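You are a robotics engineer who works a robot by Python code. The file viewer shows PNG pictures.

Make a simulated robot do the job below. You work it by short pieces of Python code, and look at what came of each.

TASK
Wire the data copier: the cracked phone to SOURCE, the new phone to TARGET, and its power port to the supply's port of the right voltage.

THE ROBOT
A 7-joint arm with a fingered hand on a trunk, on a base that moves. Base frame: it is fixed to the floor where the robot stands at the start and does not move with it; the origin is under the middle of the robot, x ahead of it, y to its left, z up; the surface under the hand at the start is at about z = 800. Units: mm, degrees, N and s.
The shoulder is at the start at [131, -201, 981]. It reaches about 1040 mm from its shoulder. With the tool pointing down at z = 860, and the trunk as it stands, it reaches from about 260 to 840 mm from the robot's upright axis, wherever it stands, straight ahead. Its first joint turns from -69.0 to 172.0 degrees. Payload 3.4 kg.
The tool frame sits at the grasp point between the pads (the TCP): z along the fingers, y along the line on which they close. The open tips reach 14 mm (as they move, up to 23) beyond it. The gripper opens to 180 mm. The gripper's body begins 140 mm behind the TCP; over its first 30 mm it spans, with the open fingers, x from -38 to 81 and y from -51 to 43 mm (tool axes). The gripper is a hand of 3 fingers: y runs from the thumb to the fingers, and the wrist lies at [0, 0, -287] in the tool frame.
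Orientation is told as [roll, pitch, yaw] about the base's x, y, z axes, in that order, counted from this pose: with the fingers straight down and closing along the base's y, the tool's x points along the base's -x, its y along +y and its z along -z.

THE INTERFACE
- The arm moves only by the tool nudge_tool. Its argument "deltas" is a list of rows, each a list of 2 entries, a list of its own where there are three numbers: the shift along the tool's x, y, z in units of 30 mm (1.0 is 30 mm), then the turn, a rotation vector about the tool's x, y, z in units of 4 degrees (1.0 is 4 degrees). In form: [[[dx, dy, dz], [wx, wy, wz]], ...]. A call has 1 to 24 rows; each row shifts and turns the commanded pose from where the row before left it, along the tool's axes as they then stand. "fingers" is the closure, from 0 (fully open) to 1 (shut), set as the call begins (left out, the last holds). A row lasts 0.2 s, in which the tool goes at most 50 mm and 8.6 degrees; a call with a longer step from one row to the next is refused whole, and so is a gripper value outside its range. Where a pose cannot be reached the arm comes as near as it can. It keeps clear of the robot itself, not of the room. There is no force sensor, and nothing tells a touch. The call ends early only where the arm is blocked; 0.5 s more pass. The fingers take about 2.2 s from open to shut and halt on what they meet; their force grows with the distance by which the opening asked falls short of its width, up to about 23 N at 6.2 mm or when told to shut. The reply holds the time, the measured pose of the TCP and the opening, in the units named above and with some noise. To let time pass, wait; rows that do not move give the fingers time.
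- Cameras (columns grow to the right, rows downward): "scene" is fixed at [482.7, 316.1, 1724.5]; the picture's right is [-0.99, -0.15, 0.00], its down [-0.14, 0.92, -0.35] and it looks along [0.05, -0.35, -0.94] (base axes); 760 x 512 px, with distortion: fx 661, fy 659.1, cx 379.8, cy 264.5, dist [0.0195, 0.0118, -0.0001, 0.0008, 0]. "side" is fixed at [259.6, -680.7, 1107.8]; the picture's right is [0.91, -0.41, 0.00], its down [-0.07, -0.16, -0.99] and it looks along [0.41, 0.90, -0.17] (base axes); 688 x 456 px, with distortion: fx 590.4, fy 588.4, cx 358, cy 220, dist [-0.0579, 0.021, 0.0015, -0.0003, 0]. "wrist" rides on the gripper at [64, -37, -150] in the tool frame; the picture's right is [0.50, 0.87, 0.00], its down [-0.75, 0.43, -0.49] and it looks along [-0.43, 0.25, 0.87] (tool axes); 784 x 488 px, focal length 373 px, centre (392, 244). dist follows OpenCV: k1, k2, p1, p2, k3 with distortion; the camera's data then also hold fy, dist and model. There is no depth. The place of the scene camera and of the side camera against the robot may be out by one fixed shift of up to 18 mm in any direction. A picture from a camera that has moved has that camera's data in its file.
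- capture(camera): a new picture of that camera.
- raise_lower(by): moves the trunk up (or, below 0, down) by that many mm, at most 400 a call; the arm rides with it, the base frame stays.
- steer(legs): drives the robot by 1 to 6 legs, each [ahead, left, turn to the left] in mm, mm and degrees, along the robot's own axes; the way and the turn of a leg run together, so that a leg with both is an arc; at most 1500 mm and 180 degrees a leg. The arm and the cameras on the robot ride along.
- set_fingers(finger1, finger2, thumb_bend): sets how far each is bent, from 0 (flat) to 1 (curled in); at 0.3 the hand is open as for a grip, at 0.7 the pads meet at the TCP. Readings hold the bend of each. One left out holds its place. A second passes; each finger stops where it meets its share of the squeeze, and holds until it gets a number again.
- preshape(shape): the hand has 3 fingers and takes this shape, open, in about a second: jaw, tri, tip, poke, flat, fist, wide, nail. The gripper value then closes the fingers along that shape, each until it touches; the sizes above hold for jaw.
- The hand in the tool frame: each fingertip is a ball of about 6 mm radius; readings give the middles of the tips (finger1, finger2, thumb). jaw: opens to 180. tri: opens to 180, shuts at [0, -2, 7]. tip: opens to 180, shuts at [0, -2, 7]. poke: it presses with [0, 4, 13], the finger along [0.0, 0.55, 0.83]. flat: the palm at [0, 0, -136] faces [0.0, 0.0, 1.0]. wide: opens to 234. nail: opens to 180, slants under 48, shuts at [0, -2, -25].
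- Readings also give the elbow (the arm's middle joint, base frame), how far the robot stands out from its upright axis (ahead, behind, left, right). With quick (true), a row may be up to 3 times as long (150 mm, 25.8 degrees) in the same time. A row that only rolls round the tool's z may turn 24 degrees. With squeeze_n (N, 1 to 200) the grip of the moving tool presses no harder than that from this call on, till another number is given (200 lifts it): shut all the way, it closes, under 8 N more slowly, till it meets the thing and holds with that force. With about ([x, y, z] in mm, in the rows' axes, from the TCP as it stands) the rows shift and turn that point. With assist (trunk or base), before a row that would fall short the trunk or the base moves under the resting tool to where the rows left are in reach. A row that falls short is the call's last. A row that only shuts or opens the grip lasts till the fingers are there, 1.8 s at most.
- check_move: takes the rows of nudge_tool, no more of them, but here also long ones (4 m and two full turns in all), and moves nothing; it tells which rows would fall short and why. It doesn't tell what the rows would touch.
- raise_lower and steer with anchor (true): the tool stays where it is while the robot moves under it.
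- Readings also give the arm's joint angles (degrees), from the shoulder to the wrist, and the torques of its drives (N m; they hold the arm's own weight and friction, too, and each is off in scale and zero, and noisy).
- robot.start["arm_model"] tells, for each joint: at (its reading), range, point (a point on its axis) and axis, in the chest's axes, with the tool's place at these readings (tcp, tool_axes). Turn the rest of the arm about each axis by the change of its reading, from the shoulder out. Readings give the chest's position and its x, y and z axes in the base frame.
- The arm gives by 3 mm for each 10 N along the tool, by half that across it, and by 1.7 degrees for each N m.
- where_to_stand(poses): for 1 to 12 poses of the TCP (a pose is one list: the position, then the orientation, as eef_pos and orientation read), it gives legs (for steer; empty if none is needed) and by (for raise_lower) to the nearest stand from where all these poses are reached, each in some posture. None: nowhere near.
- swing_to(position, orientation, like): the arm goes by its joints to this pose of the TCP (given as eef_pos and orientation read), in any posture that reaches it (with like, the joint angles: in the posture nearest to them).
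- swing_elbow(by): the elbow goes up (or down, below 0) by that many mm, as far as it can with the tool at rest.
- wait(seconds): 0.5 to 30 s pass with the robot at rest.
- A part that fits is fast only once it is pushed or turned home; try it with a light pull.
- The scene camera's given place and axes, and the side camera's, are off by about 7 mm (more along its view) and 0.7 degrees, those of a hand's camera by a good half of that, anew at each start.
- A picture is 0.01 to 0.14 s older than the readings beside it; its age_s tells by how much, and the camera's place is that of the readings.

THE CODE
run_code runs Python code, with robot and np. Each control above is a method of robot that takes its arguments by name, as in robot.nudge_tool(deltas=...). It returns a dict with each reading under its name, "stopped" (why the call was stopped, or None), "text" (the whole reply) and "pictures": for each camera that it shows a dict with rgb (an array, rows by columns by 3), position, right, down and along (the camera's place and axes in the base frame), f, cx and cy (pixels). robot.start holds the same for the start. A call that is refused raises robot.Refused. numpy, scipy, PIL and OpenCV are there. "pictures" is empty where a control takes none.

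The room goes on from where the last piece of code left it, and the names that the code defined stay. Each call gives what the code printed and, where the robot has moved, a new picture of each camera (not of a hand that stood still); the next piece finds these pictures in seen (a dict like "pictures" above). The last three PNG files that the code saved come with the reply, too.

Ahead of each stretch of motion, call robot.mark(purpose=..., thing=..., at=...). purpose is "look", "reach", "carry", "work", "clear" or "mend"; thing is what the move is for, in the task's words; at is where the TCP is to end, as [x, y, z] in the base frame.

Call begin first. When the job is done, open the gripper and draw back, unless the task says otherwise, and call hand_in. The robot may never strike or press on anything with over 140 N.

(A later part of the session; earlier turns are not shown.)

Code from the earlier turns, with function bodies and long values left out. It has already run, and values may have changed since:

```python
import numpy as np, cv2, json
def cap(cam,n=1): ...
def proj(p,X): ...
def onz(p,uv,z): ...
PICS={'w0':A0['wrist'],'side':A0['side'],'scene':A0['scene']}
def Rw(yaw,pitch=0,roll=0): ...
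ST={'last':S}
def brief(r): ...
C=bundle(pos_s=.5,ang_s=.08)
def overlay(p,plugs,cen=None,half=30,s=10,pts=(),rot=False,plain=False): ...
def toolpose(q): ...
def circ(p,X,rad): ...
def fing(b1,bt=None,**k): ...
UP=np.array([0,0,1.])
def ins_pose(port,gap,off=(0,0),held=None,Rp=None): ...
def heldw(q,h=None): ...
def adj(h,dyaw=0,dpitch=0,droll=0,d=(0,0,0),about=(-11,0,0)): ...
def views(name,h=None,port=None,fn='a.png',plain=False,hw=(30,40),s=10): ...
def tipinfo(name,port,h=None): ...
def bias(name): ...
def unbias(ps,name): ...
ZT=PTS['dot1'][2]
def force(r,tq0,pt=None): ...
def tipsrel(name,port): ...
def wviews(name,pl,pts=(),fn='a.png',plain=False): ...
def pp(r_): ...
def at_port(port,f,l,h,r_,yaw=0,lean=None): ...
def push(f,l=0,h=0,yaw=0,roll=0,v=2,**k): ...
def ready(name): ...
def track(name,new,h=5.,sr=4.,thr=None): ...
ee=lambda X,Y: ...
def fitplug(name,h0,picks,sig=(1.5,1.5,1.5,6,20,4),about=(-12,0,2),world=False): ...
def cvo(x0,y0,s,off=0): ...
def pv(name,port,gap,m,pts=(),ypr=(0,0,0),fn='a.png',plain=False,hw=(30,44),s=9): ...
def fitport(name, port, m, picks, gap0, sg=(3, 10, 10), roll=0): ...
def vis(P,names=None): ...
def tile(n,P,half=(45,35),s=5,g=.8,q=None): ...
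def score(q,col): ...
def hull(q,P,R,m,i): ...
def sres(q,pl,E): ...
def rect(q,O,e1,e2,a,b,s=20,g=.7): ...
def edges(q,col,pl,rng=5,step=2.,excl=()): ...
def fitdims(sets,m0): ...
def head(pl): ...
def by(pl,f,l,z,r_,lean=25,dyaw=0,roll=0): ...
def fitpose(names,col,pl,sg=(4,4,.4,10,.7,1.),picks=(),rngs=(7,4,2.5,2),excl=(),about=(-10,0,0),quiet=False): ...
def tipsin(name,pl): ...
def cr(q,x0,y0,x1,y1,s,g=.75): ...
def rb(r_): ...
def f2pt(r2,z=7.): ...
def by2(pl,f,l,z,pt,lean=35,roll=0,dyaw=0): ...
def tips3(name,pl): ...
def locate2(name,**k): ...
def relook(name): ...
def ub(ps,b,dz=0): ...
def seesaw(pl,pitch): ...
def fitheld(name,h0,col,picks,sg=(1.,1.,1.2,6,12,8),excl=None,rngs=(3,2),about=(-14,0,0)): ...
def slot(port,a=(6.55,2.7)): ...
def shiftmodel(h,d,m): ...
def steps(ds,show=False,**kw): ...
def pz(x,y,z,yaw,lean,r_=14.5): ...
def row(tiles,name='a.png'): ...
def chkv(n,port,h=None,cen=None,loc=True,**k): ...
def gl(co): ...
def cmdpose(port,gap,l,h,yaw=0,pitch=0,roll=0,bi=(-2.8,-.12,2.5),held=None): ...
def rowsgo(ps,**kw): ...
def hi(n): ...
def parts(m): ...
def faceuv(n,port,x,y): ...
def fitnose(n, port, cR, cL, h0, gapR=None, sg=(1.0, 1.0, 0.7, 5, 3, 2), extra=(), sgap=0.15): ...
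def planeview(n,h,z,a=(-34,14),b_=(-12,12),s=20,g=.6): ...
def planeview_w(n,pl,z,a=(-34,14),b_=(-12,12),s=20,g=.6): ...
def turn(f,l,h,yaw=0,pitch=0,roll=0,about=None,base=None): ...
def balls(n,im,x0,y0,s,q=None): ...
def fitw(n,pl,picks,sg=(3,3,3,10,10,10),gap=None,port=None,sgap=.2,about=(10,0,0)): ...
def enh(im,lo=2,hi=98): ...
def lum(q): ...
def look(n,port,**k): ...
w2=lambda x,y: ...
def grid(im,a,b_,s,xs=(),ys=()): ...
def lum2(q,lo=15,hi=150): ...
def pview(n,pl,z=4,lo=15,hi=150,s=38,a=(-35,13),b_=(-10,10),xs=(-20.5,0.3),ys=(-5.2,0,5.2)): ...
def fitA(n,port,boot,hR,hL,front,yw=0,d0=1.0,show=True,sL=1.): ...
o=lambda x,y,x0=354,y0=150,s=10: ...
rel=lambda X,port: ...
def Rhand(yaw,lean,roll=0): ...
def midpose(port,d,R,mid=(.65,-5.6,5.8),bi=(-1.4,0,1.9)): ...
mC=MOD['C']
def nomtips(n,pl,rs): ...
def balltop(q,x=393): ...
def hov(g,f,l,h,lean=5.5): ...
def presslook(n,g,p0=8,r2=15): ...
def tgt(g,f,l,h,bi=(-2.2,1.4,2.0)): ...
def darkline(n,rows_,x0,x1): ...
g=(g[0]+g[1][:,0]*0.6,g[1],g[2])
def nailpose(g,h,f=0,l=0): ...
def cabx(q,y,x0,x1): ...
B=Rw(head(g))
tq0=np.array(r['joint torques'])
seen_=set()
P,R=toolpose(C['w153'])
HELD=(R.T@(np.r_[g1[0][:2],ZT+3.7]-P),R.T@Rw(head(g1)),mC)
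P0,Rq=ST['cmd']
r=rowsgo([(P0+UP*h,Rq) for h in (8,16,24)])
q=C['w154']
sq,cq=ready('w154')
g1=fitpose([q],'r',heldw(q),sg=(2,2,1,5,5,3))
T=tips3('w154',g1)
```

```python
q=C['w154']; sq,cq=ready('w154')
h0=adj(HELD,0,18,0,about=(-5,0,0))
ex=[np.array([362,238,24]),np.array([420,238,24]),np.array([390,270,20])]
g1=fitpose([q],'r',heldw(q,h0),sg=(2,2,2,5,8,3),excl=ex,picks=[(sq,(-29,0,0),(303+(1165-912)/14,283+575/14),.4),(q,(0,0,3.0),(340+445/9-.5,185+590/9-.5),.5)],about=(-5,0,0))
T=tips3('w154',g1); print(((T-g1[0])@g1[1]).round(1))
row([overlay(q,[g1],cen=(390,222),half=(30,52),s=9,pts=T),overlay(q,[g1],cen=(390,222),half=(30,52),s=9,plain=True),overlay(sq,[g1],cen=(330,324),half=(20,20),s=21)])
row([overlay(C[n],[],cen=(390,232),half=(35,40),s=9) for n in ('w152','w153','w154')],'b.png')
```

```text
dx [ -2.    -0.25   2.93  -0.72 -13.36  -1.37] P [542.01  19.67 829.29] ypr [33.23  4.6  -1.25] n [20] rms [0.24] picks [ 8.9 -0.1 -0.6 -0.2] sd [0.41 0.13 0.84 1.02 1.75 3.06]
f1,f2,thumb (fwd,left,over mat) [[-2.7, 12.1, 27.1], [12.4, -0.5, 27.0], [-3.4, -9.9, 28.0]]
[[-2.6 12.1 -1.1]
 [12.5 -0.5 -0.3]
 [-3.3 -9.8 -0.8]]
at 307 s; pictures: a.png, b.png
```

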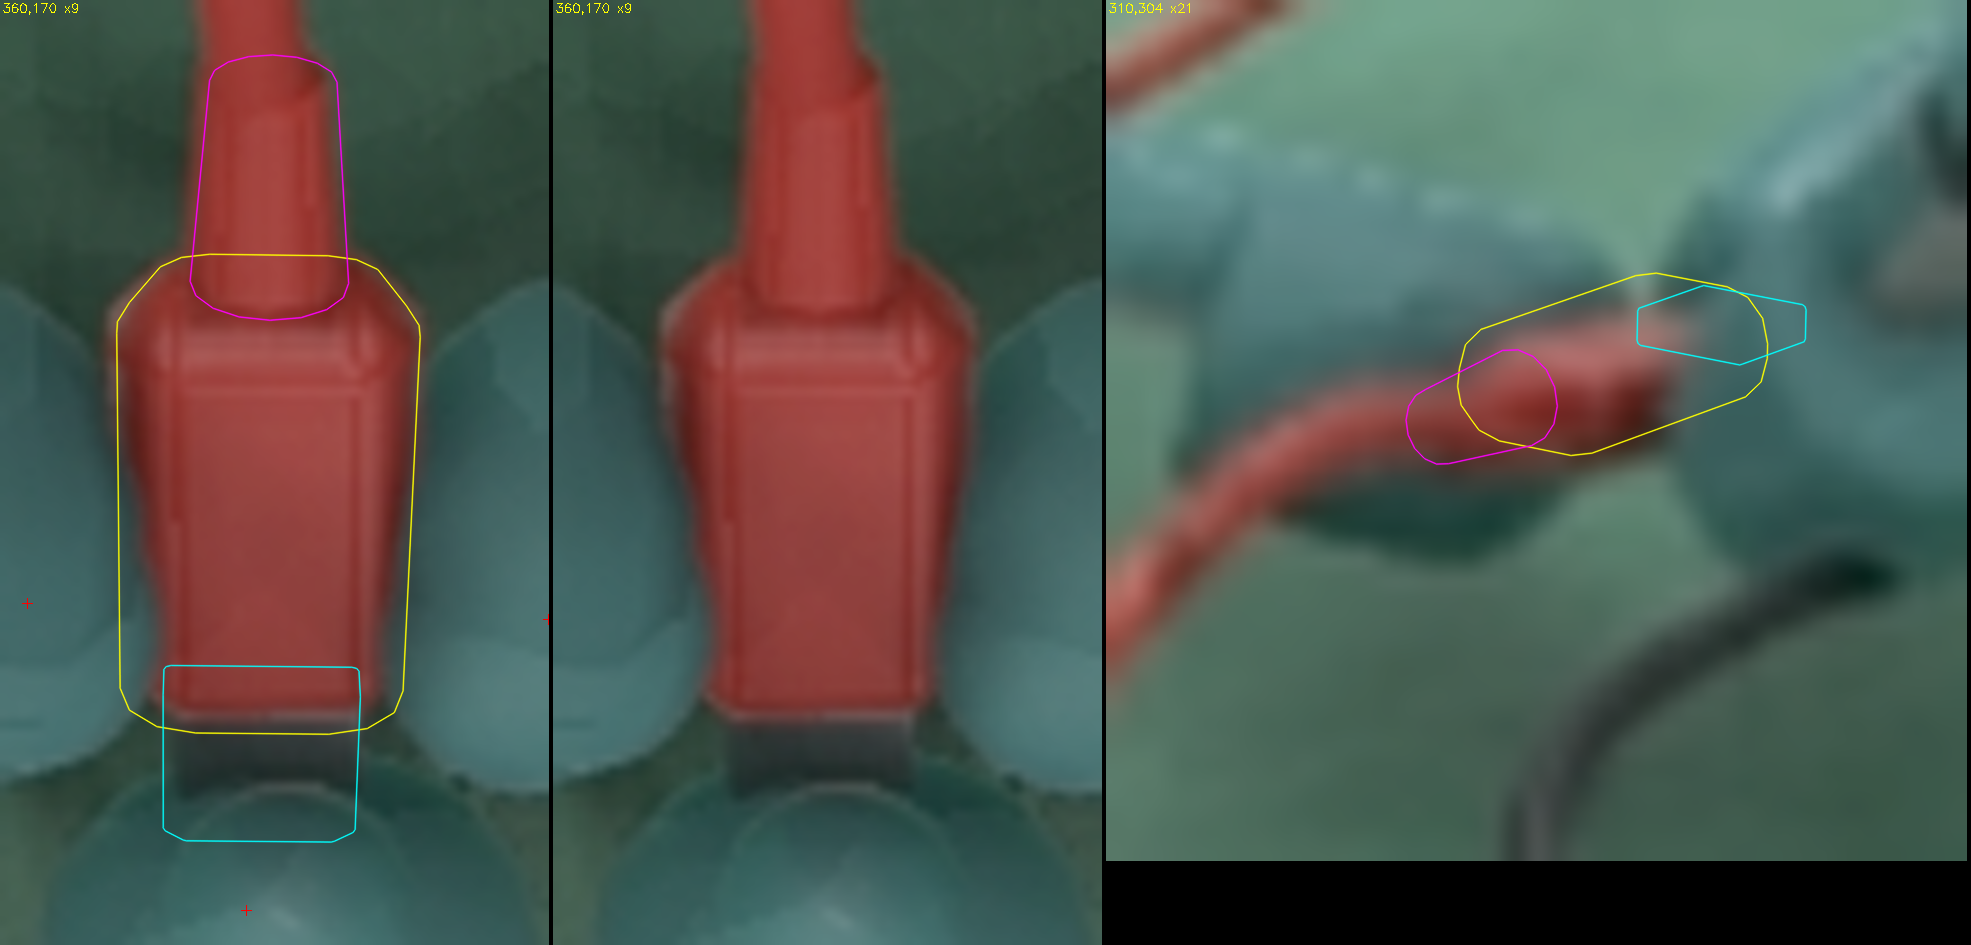

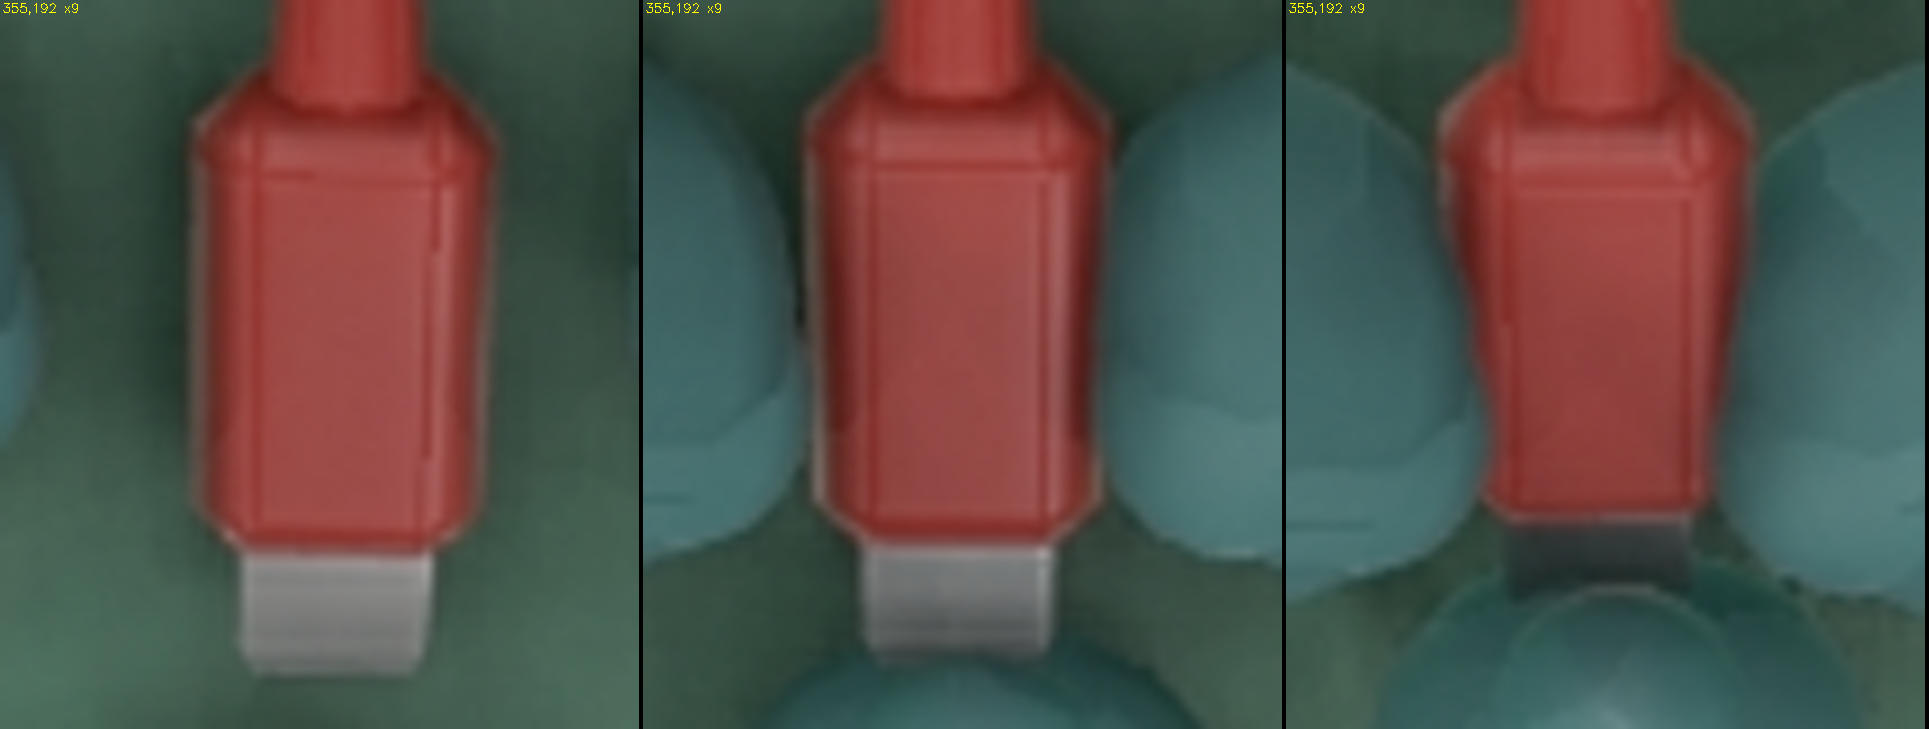

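```python
HELD=adj(HELD,0,10,0,about=(-13,0,0))
P0,Rq=ST['cmd']; pin=np.array([5.5,-3.,-25.]); a=P0+Rq@pin
def leanto(lean,dz,dl=0,df=0):
    Q=B@Rw(0,-lean,0)@B.T@Rq; return (a+UP*dz+B@[df,dl,0]-Q@pin,Q)
robot.mark(purpose='carry',thing='red cable small plug',at=[530,28,812])
r=rowsgo([leanto(7,2,3),leanto(14,4,7),leanto(20,5,11)],squeeze_n=10); brief(r)
qa=cap('wrist',1)
r=robot.set_fingers(finger2=0.0); ST['last']=r; print(r['text'])
locate2('w155'); q=C['w155']; sq,cq=ready('w155')
g1=heldw(q); T=tips3('w155',g1)
row([overlay(qa,[],cen=(390,225),half=(30,50),s=9),overlay(q,[g1],cen=(390,225),half=(30,50),s=9,pts=T),overlay(sq,[g1],half=(30,30),s=14,pts=T)])
```

```text
{'stopped': None, 'clock': 308.4, 'eef_pos': [544.9, 37.8, 813.0], 'orientation': [10.0, -17.3, 2.9], 'bend': [0.73, 0.74, 0.48], 'fingertips': [[8.6, 6.6, -25.2], [-6.9, 4.8, -25.5], [0.3, -11.8, -28.1]], 'joint angles': [112.6, 54.8, -75.4, 84.6, -90.1, 85.3, 115.4], 'joint torques': [21.09, 0.27, 10.03, -0.22, 0.74, -0.26, -0.04], 'elbow': [178.2, -211.6, 997.4]}
clock: 309.8
eef_pos: [544.6, 37.5, 813.4]
orientation: [10.1, -17.2, 3.0]
grip_width: 5.7
shape: fingers
bend: [0.73, 0.59, 0.48]
fingertips: [[6.5, 7.1, -25.4], [-32.2, 18.1, -13.8], [0.1, -12.2, -25.4]]
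joint angles: [112.6, 54.8, -75.3, 84.6, -90.0, 85.3, 115.3]
joint torques: [21.43, 0.03, 9.61, -0.49, 0.67, -0.17, -0.05]
elbow: [178.4, -214.8, 997.3]
trunk travel left (down, up): [-94.0, 448.0]
robot x, y, heading: [-201.9, 285.7, -0.1]
stands out: [799.0, 274.0, 260.0, 579.0]
chest position: [-84.3, 279.8, 989.9]
chest axes: [[0.9264, 0.0019, -0.3765], [0.0, 1.0, 0.005], [0.3765, -0.0047, 0.9264]]
w155 [('dot1', 0.98, [0.9, 0.9]), ('dot2', 0.9, [1.0, 0.8]), ('cV', 0.98, [0.5, -0.2]), ('c12', 0.97, [0.4, -0.3]), ('cCE', 0.92, [0.2, -0.2]), ('cDA', 0.9, [0.3, 0.0]), ('cET', 0.88, [0.2, -0.0]), ('dot4', 0.95, [0.8, 1.5])]
cost 6.1 n 8
w155 tool [543.51  36.07 813.72] minus cmd [-2.22 -0.02  2.23] [-0.03  0.14  0.02]
f1,f2,thumb (fwd,left,over mat) [[-2.3, 10.4, 35.9], [38.3, 0.8, 38.3], [-6.1, -9.5, 34.6]]
at 310 s; pictures: scene, wrist, side, a.png
```

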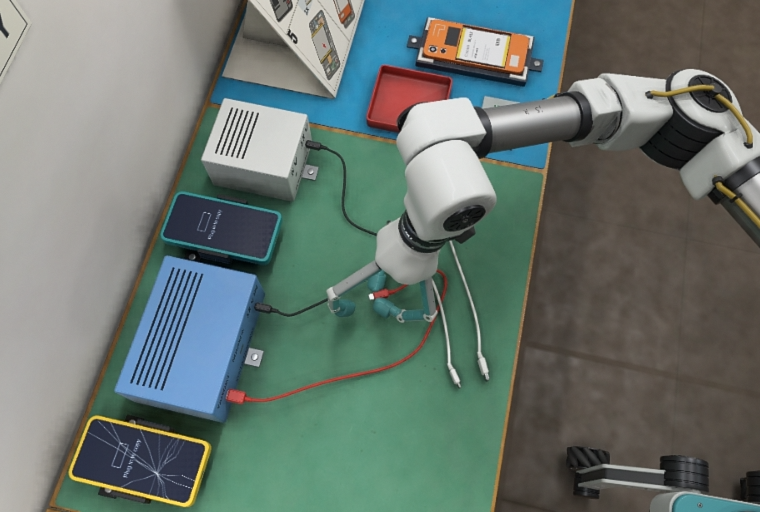

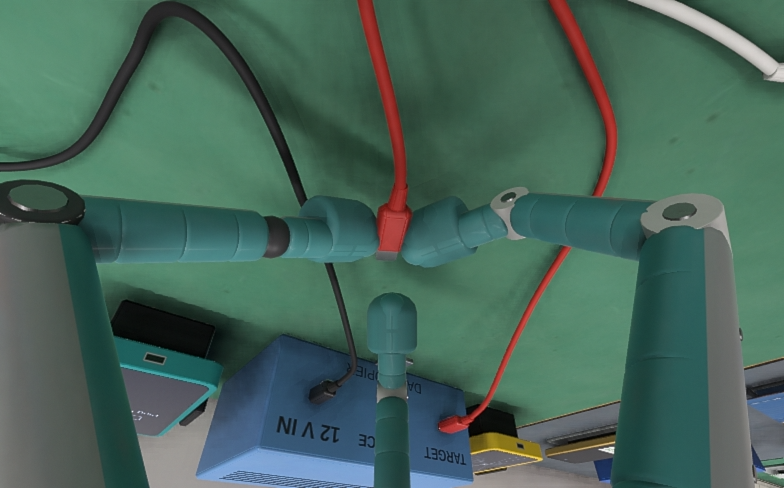

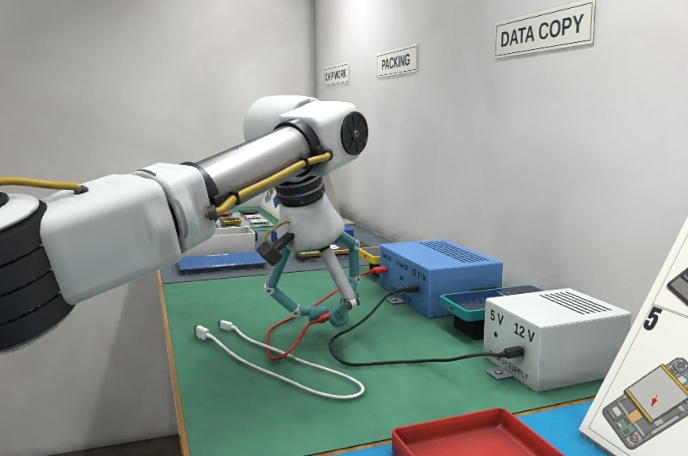

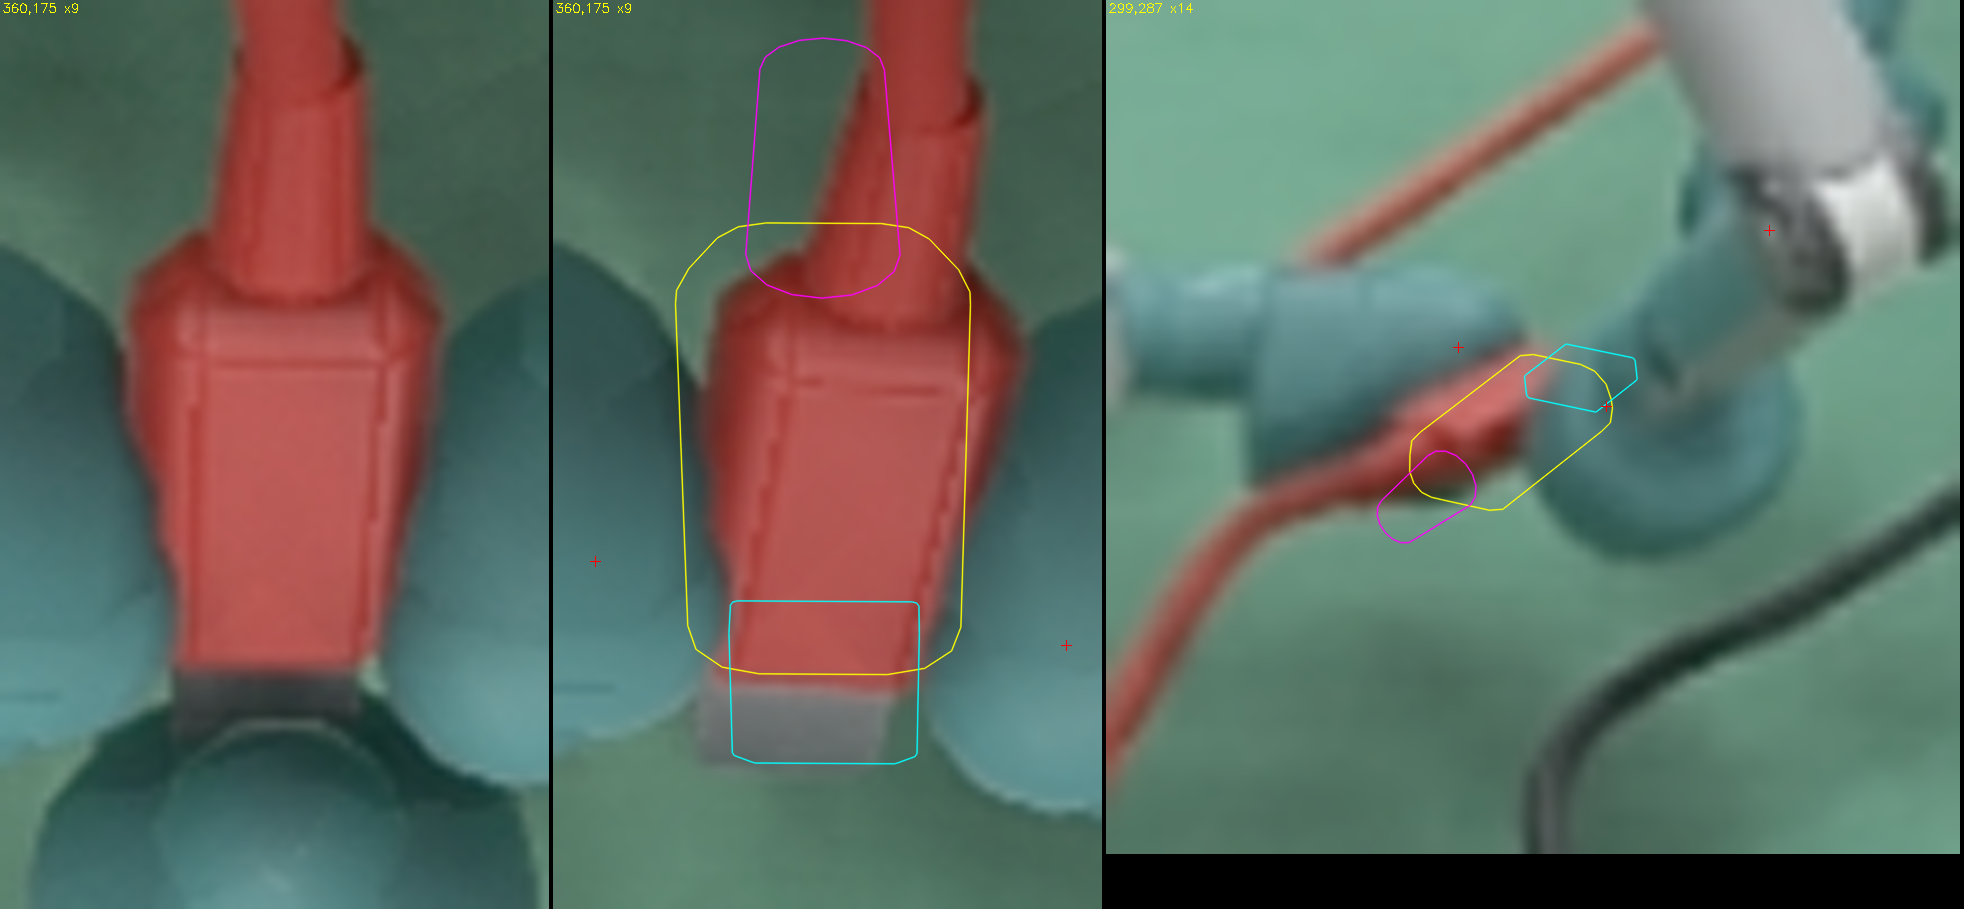

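```python
robot.mark(purpose='mend',thing='red cable small plug',at=[530,56,783])
r=rowsgo([leanto(19,-2,22),leanto(18,-14,31),leanto(17,-24.3,34)]); brief(r)
locate2('w156'); q=C['w156']; sq,cq=ready('w156')
HELD=adj(HELD,-7,6,0,about=(-4,0,0))
g1=heldw(q); T=tips3('w156',g1)
row([overlay(q,[g1],cen=(390,225),half=(40,50),s=9,pts=T),overlay(sq,[g1],half=(35,30),s=14,pts=T)])
```

```text
{'stopped': None, 'clock': 310.9, 'eef_pos': [529.5, 54.6, 783.2], 'orientation': [8.7, -14.8, 3.2], 'bend': [0.73, 0.57, 0.48], 'fingertips': [[6.5, 7.1, -25.4], [-34.0, 18.7, -13.4], [0.1, -12.2, -25.4]], 'joint angles': [112.3, 53.7, -78.3, 87.0, -90.5, 84.7, 118.9], 'joint torques': [18.9, -1.41, 7.51, 0.23, 1.08, 0.27, -0.08], 'elbow': [184.0, -206.6, 989.8]}
w156 [('dot1', 0.98, [-0.1, -0.8]), ('dot2', 0.7, [-0.2, -0.9]), ('cER', 0.97, [-0.2, -1.8]), ('cCO', 0.93, [-0.9, -0.7])]
cost 9.0 n 4
w156 tool [530.15  54.87 784.69] minus cmd [-1.59  0.5   3.23] [ 0.36 -0.05 -0.07]
f1,f2,thumb (fwd,left,over mat) [[-3.5, 10.5, 7.3], [40.1, 5.8, 8.0], [-4.9, -9.7, 6.1]]
at 311 s; pictures: scene, wrist, side, a.png
```

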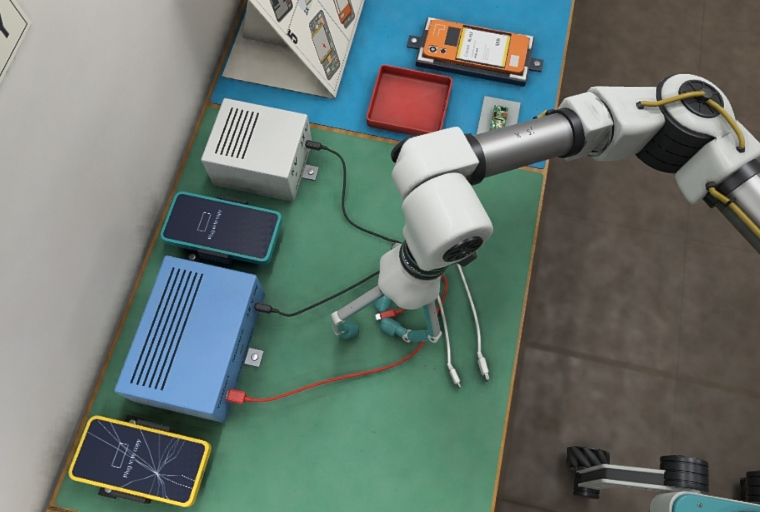

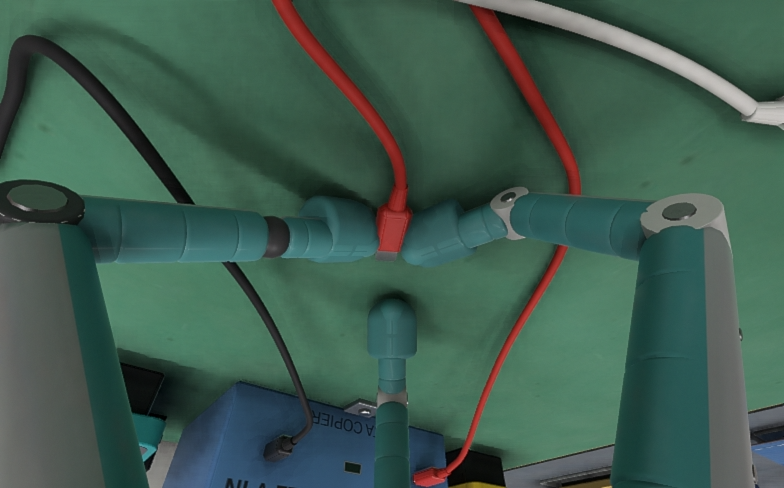

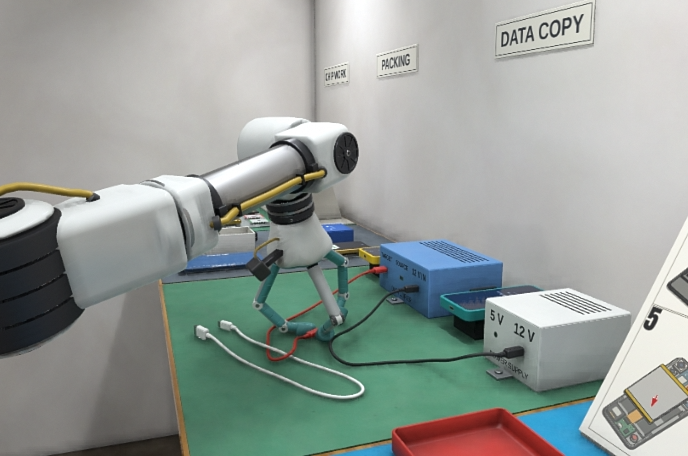

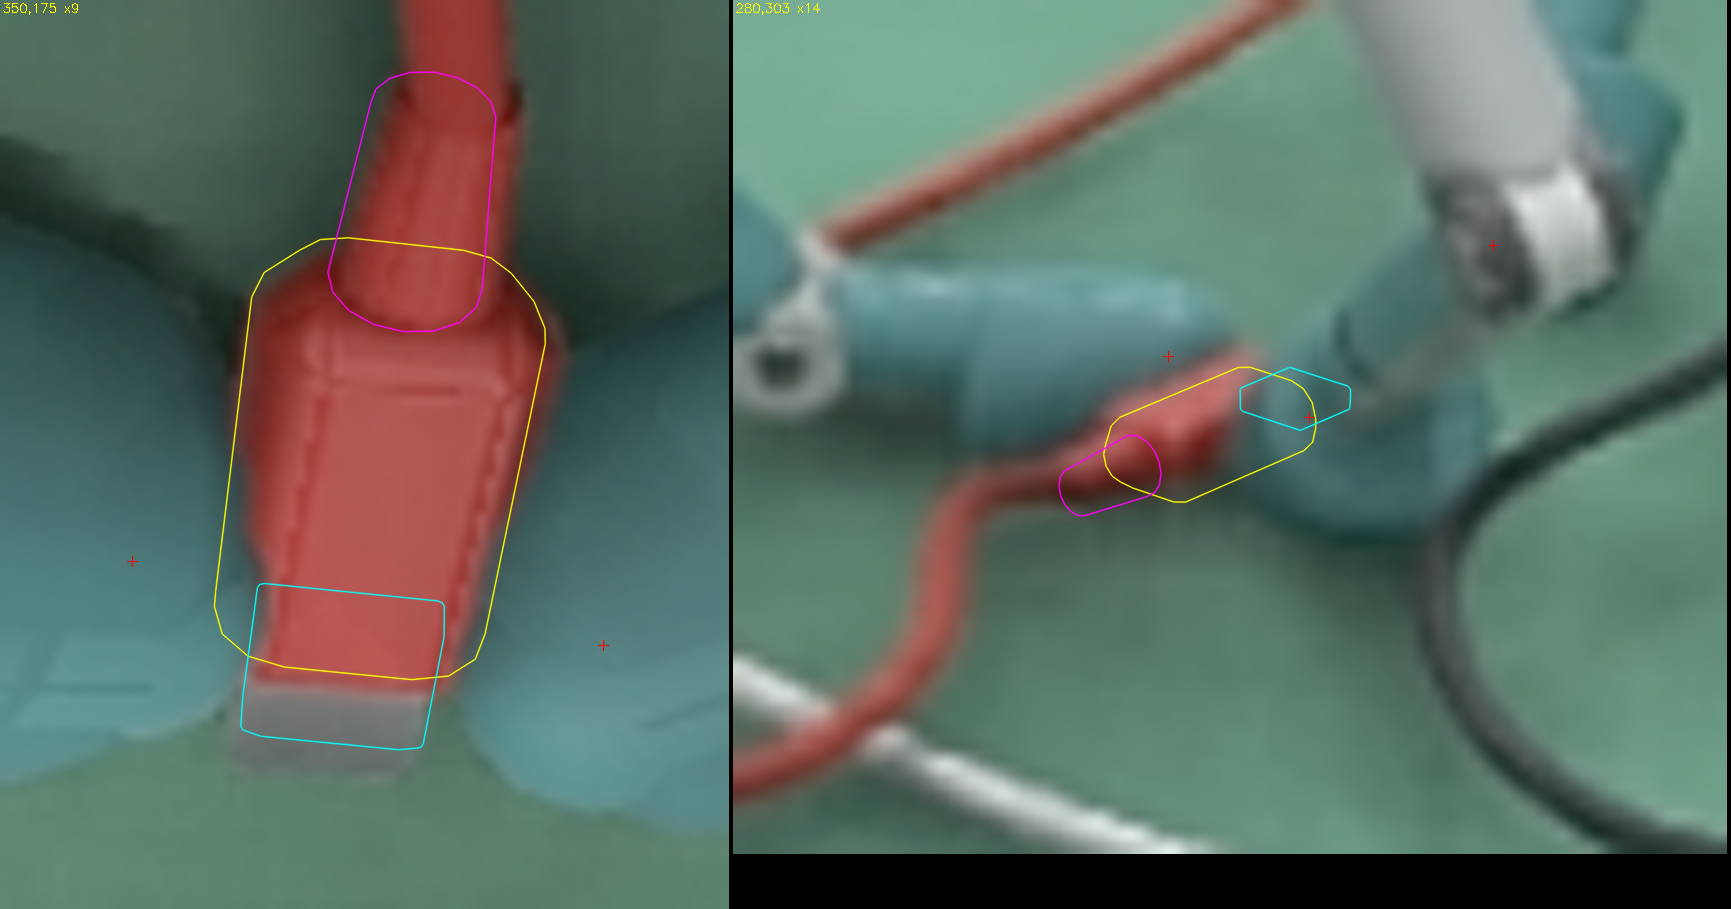

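```python
r=rowsgo([leanto(17,-23.6,34),leanto(17,-23.0,34),leanto(16,-22.5,34),leanto(14,-21.5,34,-2)],fingers=0.85); brief(r); print(r['shape'])
locate2('w157'); q=C['w157']; sq,cq=ready('w157')
gw=heldw(C['w156']); g0=(np.r_[gw[0][:2],ZT+3.7],Rw(head(gw)),mC)
g=fitpose([q,sq,cq],'r',g0,sg=(4,4,.3,12,1,1)); T=tips3('w157',g)
row([overlay(q,[g],cen=(390,225),half=(50,50),s=9,pts=T),overlay(sq,[g],half=(35,30),s=14,pts=T)])
```

```text
{'stopped': None, 'clock': 313.0, 'eef_pos': [526.3, 52.9, 783.9], 'orientation': [7.2, -12.3, 3.7], 'bend': [0.73, 0.67, 0.48], 'fingertips': [[7.8, 8.8, -24.9], [-20.8, 11.1, -23.9], [-0.1, -14.2, -25.7]], 'joint angles': [113.2, 52.1, -79.0, 85.2, -90.3, 87.8, 118.5], 'joint torques': [21.23, -0.71, 9.33, -0.92, 0.47, -0.17, -0.1], 'elbow': [189.9, -198.4, 995.1]}
nail
w157 [('dot1', 0.98, [-0.4, 0.1]), ('cER', 0.97, [0.3, -0.8]), ('cCO', 0.94, [-0.4, 0.4])]
cost 7.5 n 3
w157 tool [526.76  53.03 784.3 ] minus cmd [-2.37  0.46  0.71] [ 0.34 -0.03  0.03]
dx [-3.46 -0.07  0.17  2.02 -0.08  0.06] P [521.65  48.17 804.88] ypr [29.22 -0.08  0.06] n [41, 4, 10] rms [0.49, 1.22, 0.52] picks [] sd [0.35 0.12 0.34 0.84 0.91 0.99]
f1,f2,thumb (fwd,left,over mat) [[-2.6, 12.5, 6.8], [23.8, 2.6, 12.3], [-5.1, -11.7, 6.5]]
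at 319 s; pictures: scene, wrist, side, a.png
```

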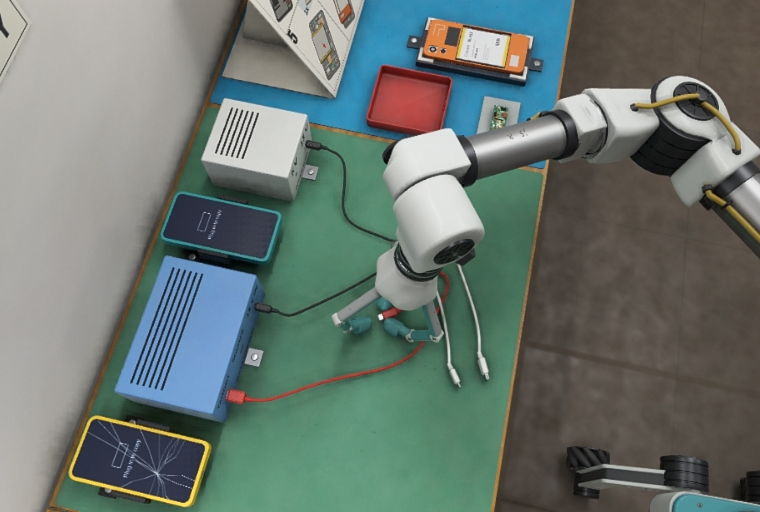

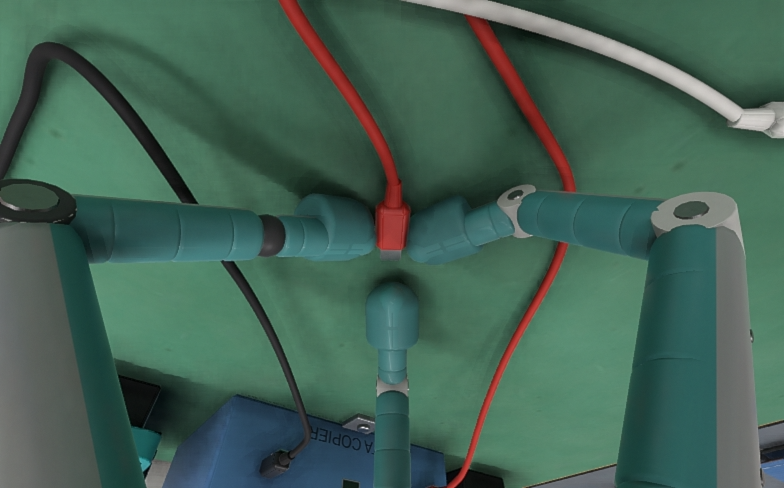

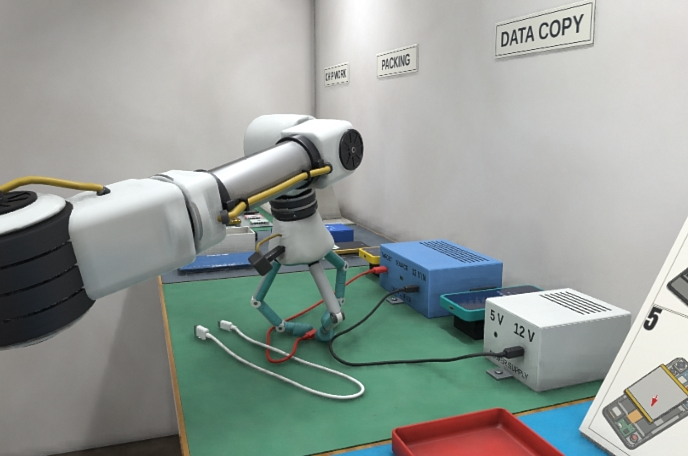

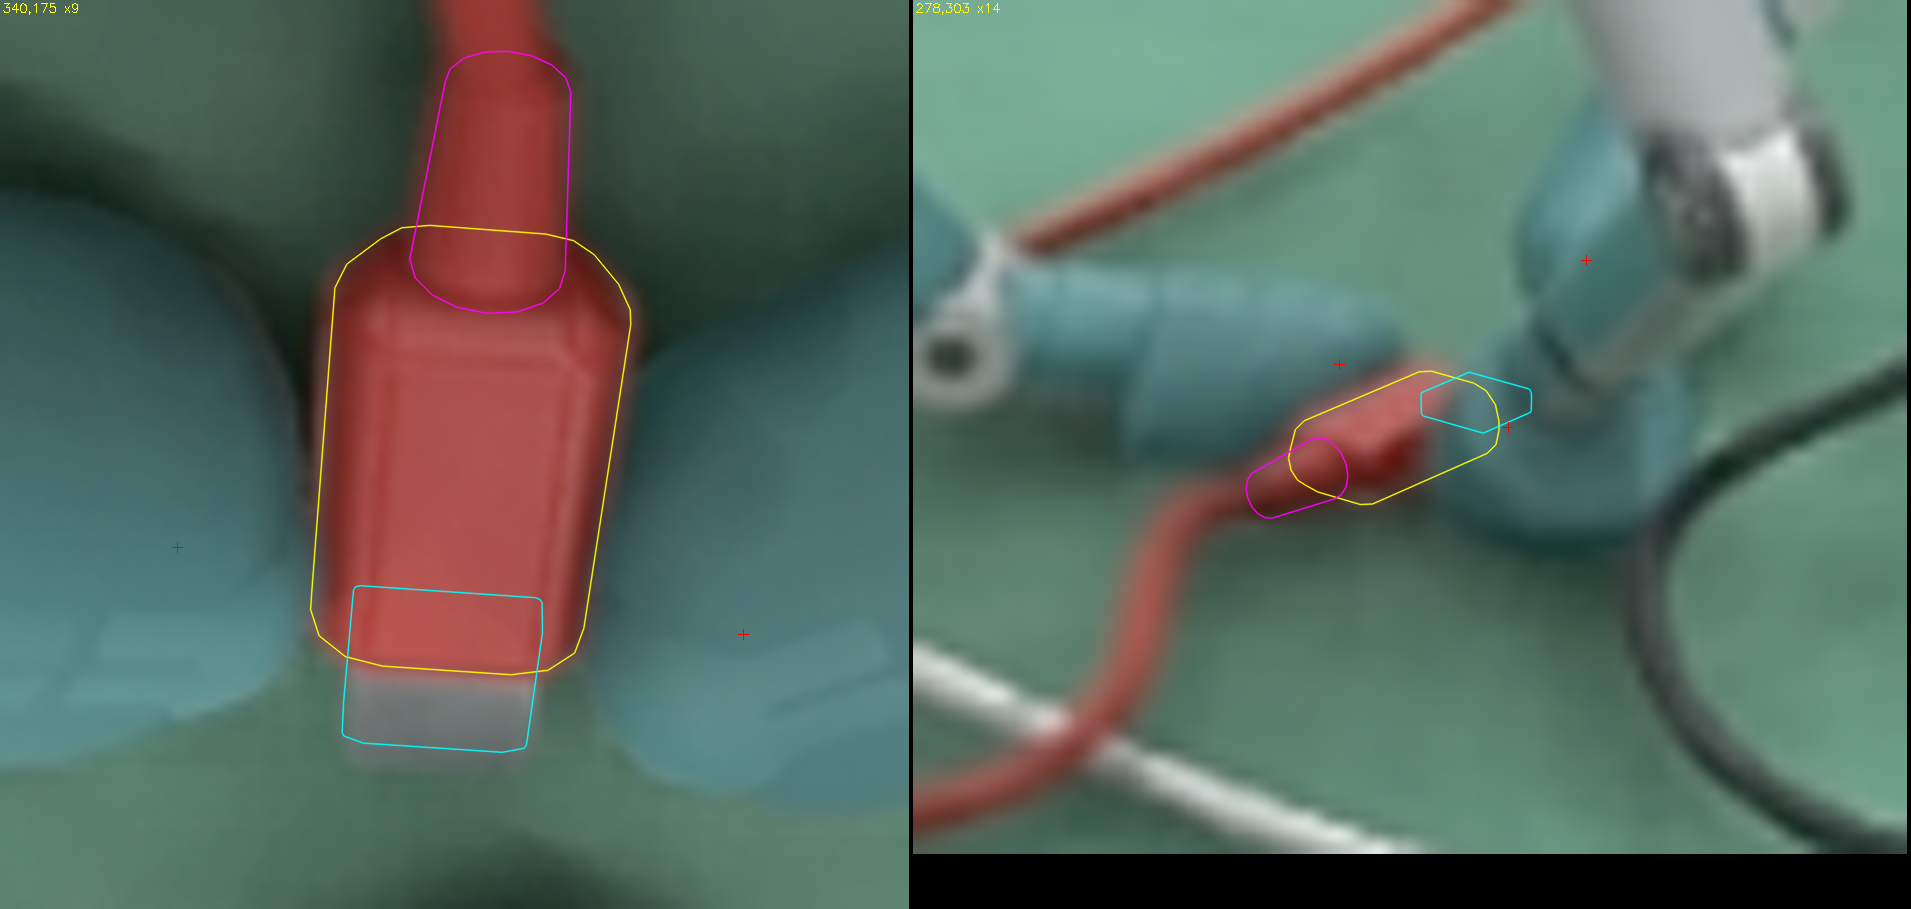

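```python
rr=robot.capture(camera='wrist'); print(rr['text'])
row([overlay(rr['pictures']['wrist'],[],cen=(390,240),half=(50,60),s=8),overlay(C['w157'],[],cen=(390,240),half=(50,60),s=8)])
```

```text
taken
at 319 s; pictures: a.png
```

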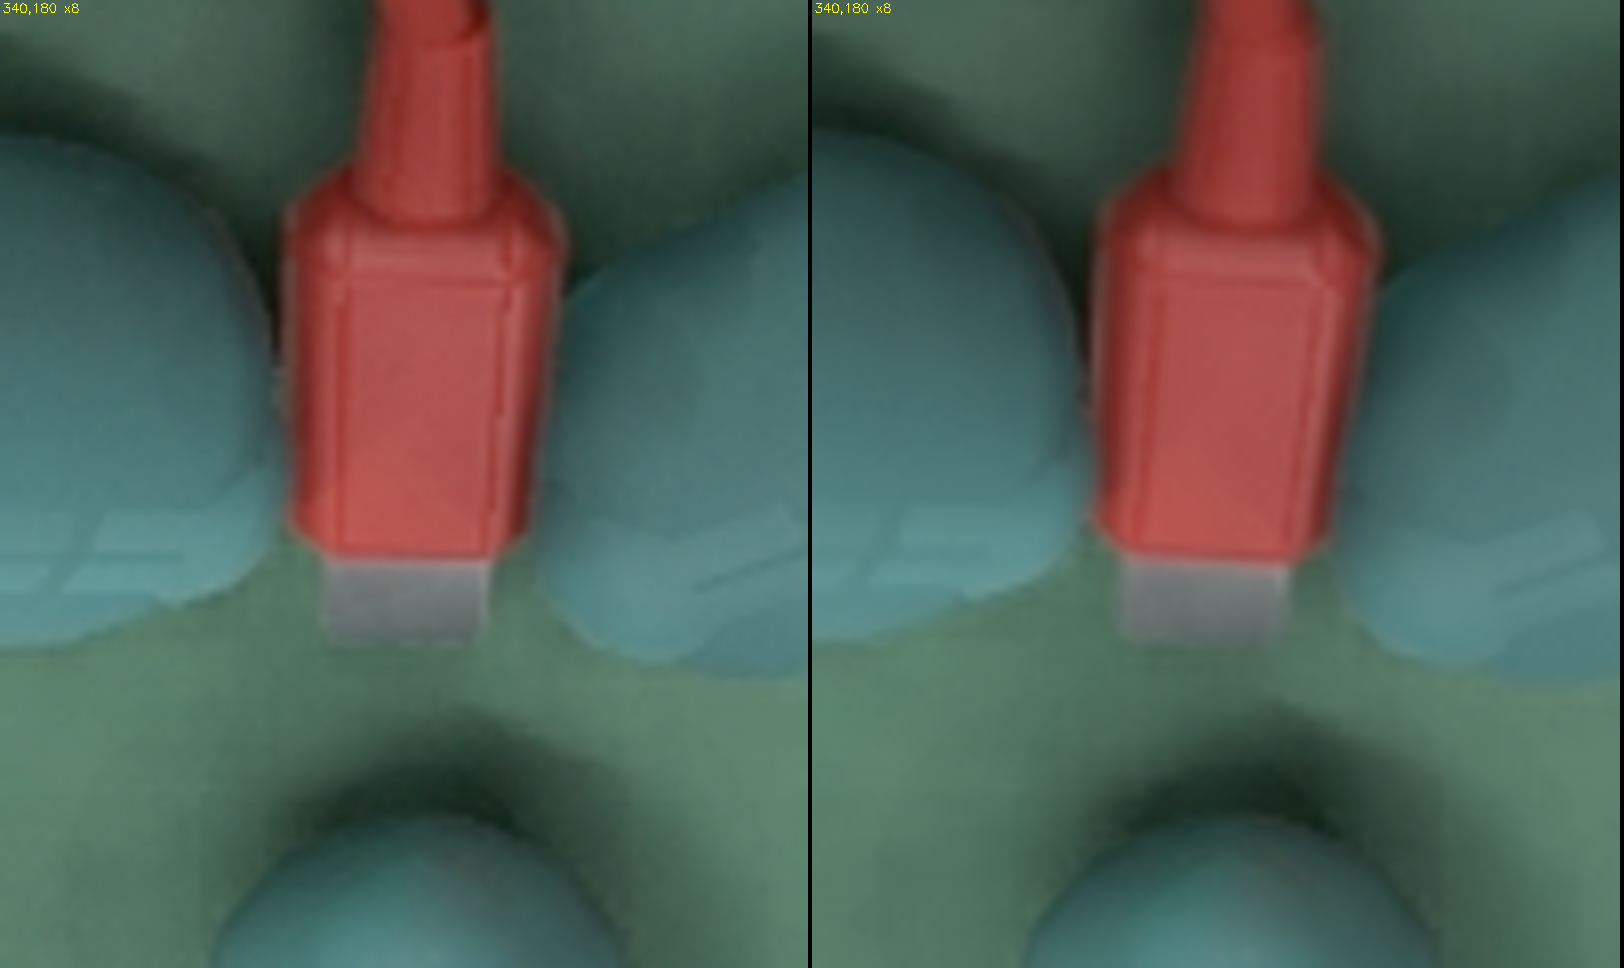

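```python
r=robot.nudge_tool(deltas=[[[0,0,0],[0,0,0]]],fingers=0.80); ST['last']=r; brief(r); print(r['grip_width'],r['shape'])
locate2('w158'); q=C['w158']; sq,cq=ready('w158')
g=fitpose([q,sq,cq],'r',g,sg=(4,4,.3,12,1,1)); T=tips3('w158',g)
row([overlay(q,[g],cen=(390,235),half=(55,55),s=9,pts=T),overlay(sq,[g],half=(35,30),s=14,pts=T)])
```

```text
{'stopped': None, 'clock': 320.3, 'eef_pos': [526.9, 53.0, 785.8], 'orientation': [7.2, -12.4, 3.7], 'bend': [0.68, 0.68, 0.48], 'fingertips': [[19.2, 11.4, -24.9], [-19.6, 11.3, -24.9], [0.3, -22.0, -25.7]], 'joint angles': [113.3, 52.1, -78.9, 85.2, -90.3, 87.8, 118.6], 'joint torques': [20.45, 0.14, 8.34, -1.25, 0.27, 0.31, 0.01], 'elbow': [189.9, -198.4, 995.1]}
33.4 nail
w158 [('dot1', 0.92, [0.3, 1.6]), ('cER', 0.96, [-0.3, 1.2]), ('cCO', 0.93, [-1.1, 2.3])]
cost 10.0 n 3
w158 tool [526.51  53.14 784.44] minus cmd [-2.62  0.57  0.85] [ 0.31 -0.01  0.08]
dx [-1.86 -1.52 -0.03  2.7  -0.01 -0.02] P [520.53  46.34 804.86] ypr [31.93 -0.08  0.03] n [16, 5, 8] rms [0.91, 0.76, 0.66] picks [] sd [0.73 0.2  0.28 1.34 0.98 1.  ]
f1,f2,thumb (fwd,left,over mat) [[-8.9, 21.3, 4.9], [24.5, 3.4, 13.1], [-7.7, -17.0, 5.6]]
Traceback (most recent call last):
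  File "code270", line 4, in <module>
    row([overlay(q,[g],cen=(390,235),half=(55,55),s=9,pts=T),overlay(sq,[g],half=(35,30),s=14,pts=T)])
    ~~~^^^^^^^^^^^^^^^^^^^^^^^^^^^^^^^^^^^^^^^^^^^^^^^^^^^^^^^^^^^^^^^^^^^^^^^^^^^^^^^^^^^^^^^^^^^^^^^
  File "code151", line 3, in row
    assert im.shape[1]<=2000,im.shape; Image.fromarray(im).save(name)
           ^^^^^^^^^^^^^^^^^
AssertionError: (999, 2001, 3)
at 320 s; pictures: scene, wrist, side
```

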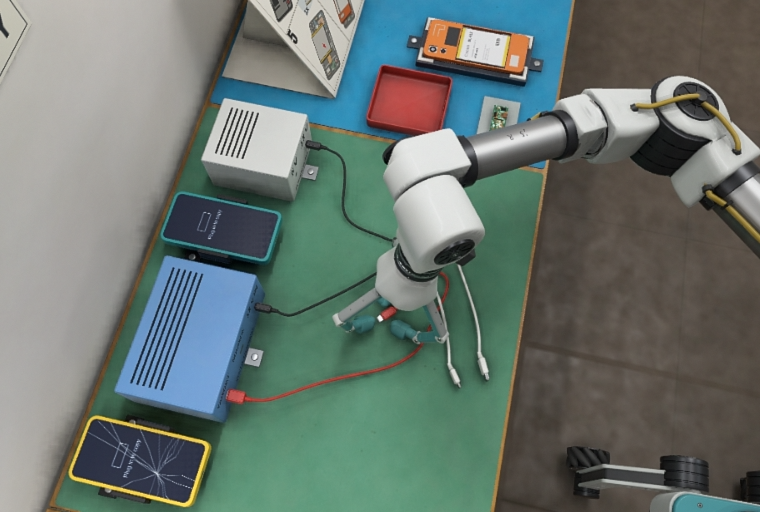

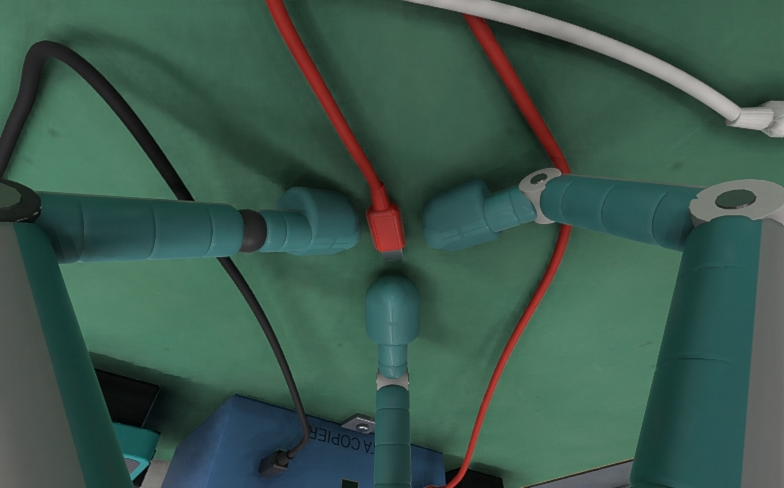

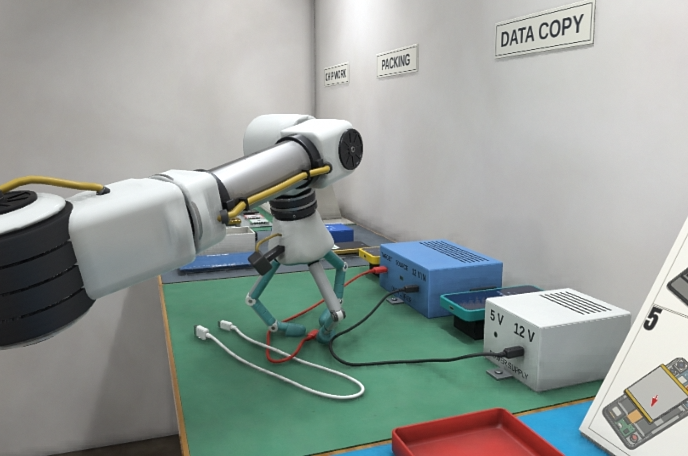

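```python
c=onz(q,(391,250),ZT+6.5); c2=onz(q,(378,186),ZT+3.7); hd=np.degrees(np.arctan2(*(c-c2)[[1,0]])); print(c,c2,hd)
g=fitpose([q,sq,cq],'r',(np.r_[c[:2],ZT+3.7],Rw(hd),mC),sg=(3,3,.2,8,.7,.7)); T=tips3('w158',g)
row([overlay(q,[g],cen=(390,235),half=(52,52),s=9,pts=T),overlay(sq,[g],half=(35,30),s=14,pts=T)])
```

```text
[522.45  49.85 807.5 ] [501.68  30.27 804.7 ] 43.29905398194623
dx [-0.86 -0.47  0.04  2.23  0.12 -0.1 ] P [521.88  49.19 804.72] ypr [45.53  0.12 -0.1 ] n [50, 3, 10] rms [0.39, 0.99, 0.05] picks [] sd [0.3  0.08 0.2  0.55 0.69 0.7 ]
f1,f2,thumb (fwd,left,over mat) [[-6.6, 21.8, 4.9], [21.6, -3.5, 13.1], [-14.4, -15.8, 5.6]]
at 320 s; pictures: a.png
```

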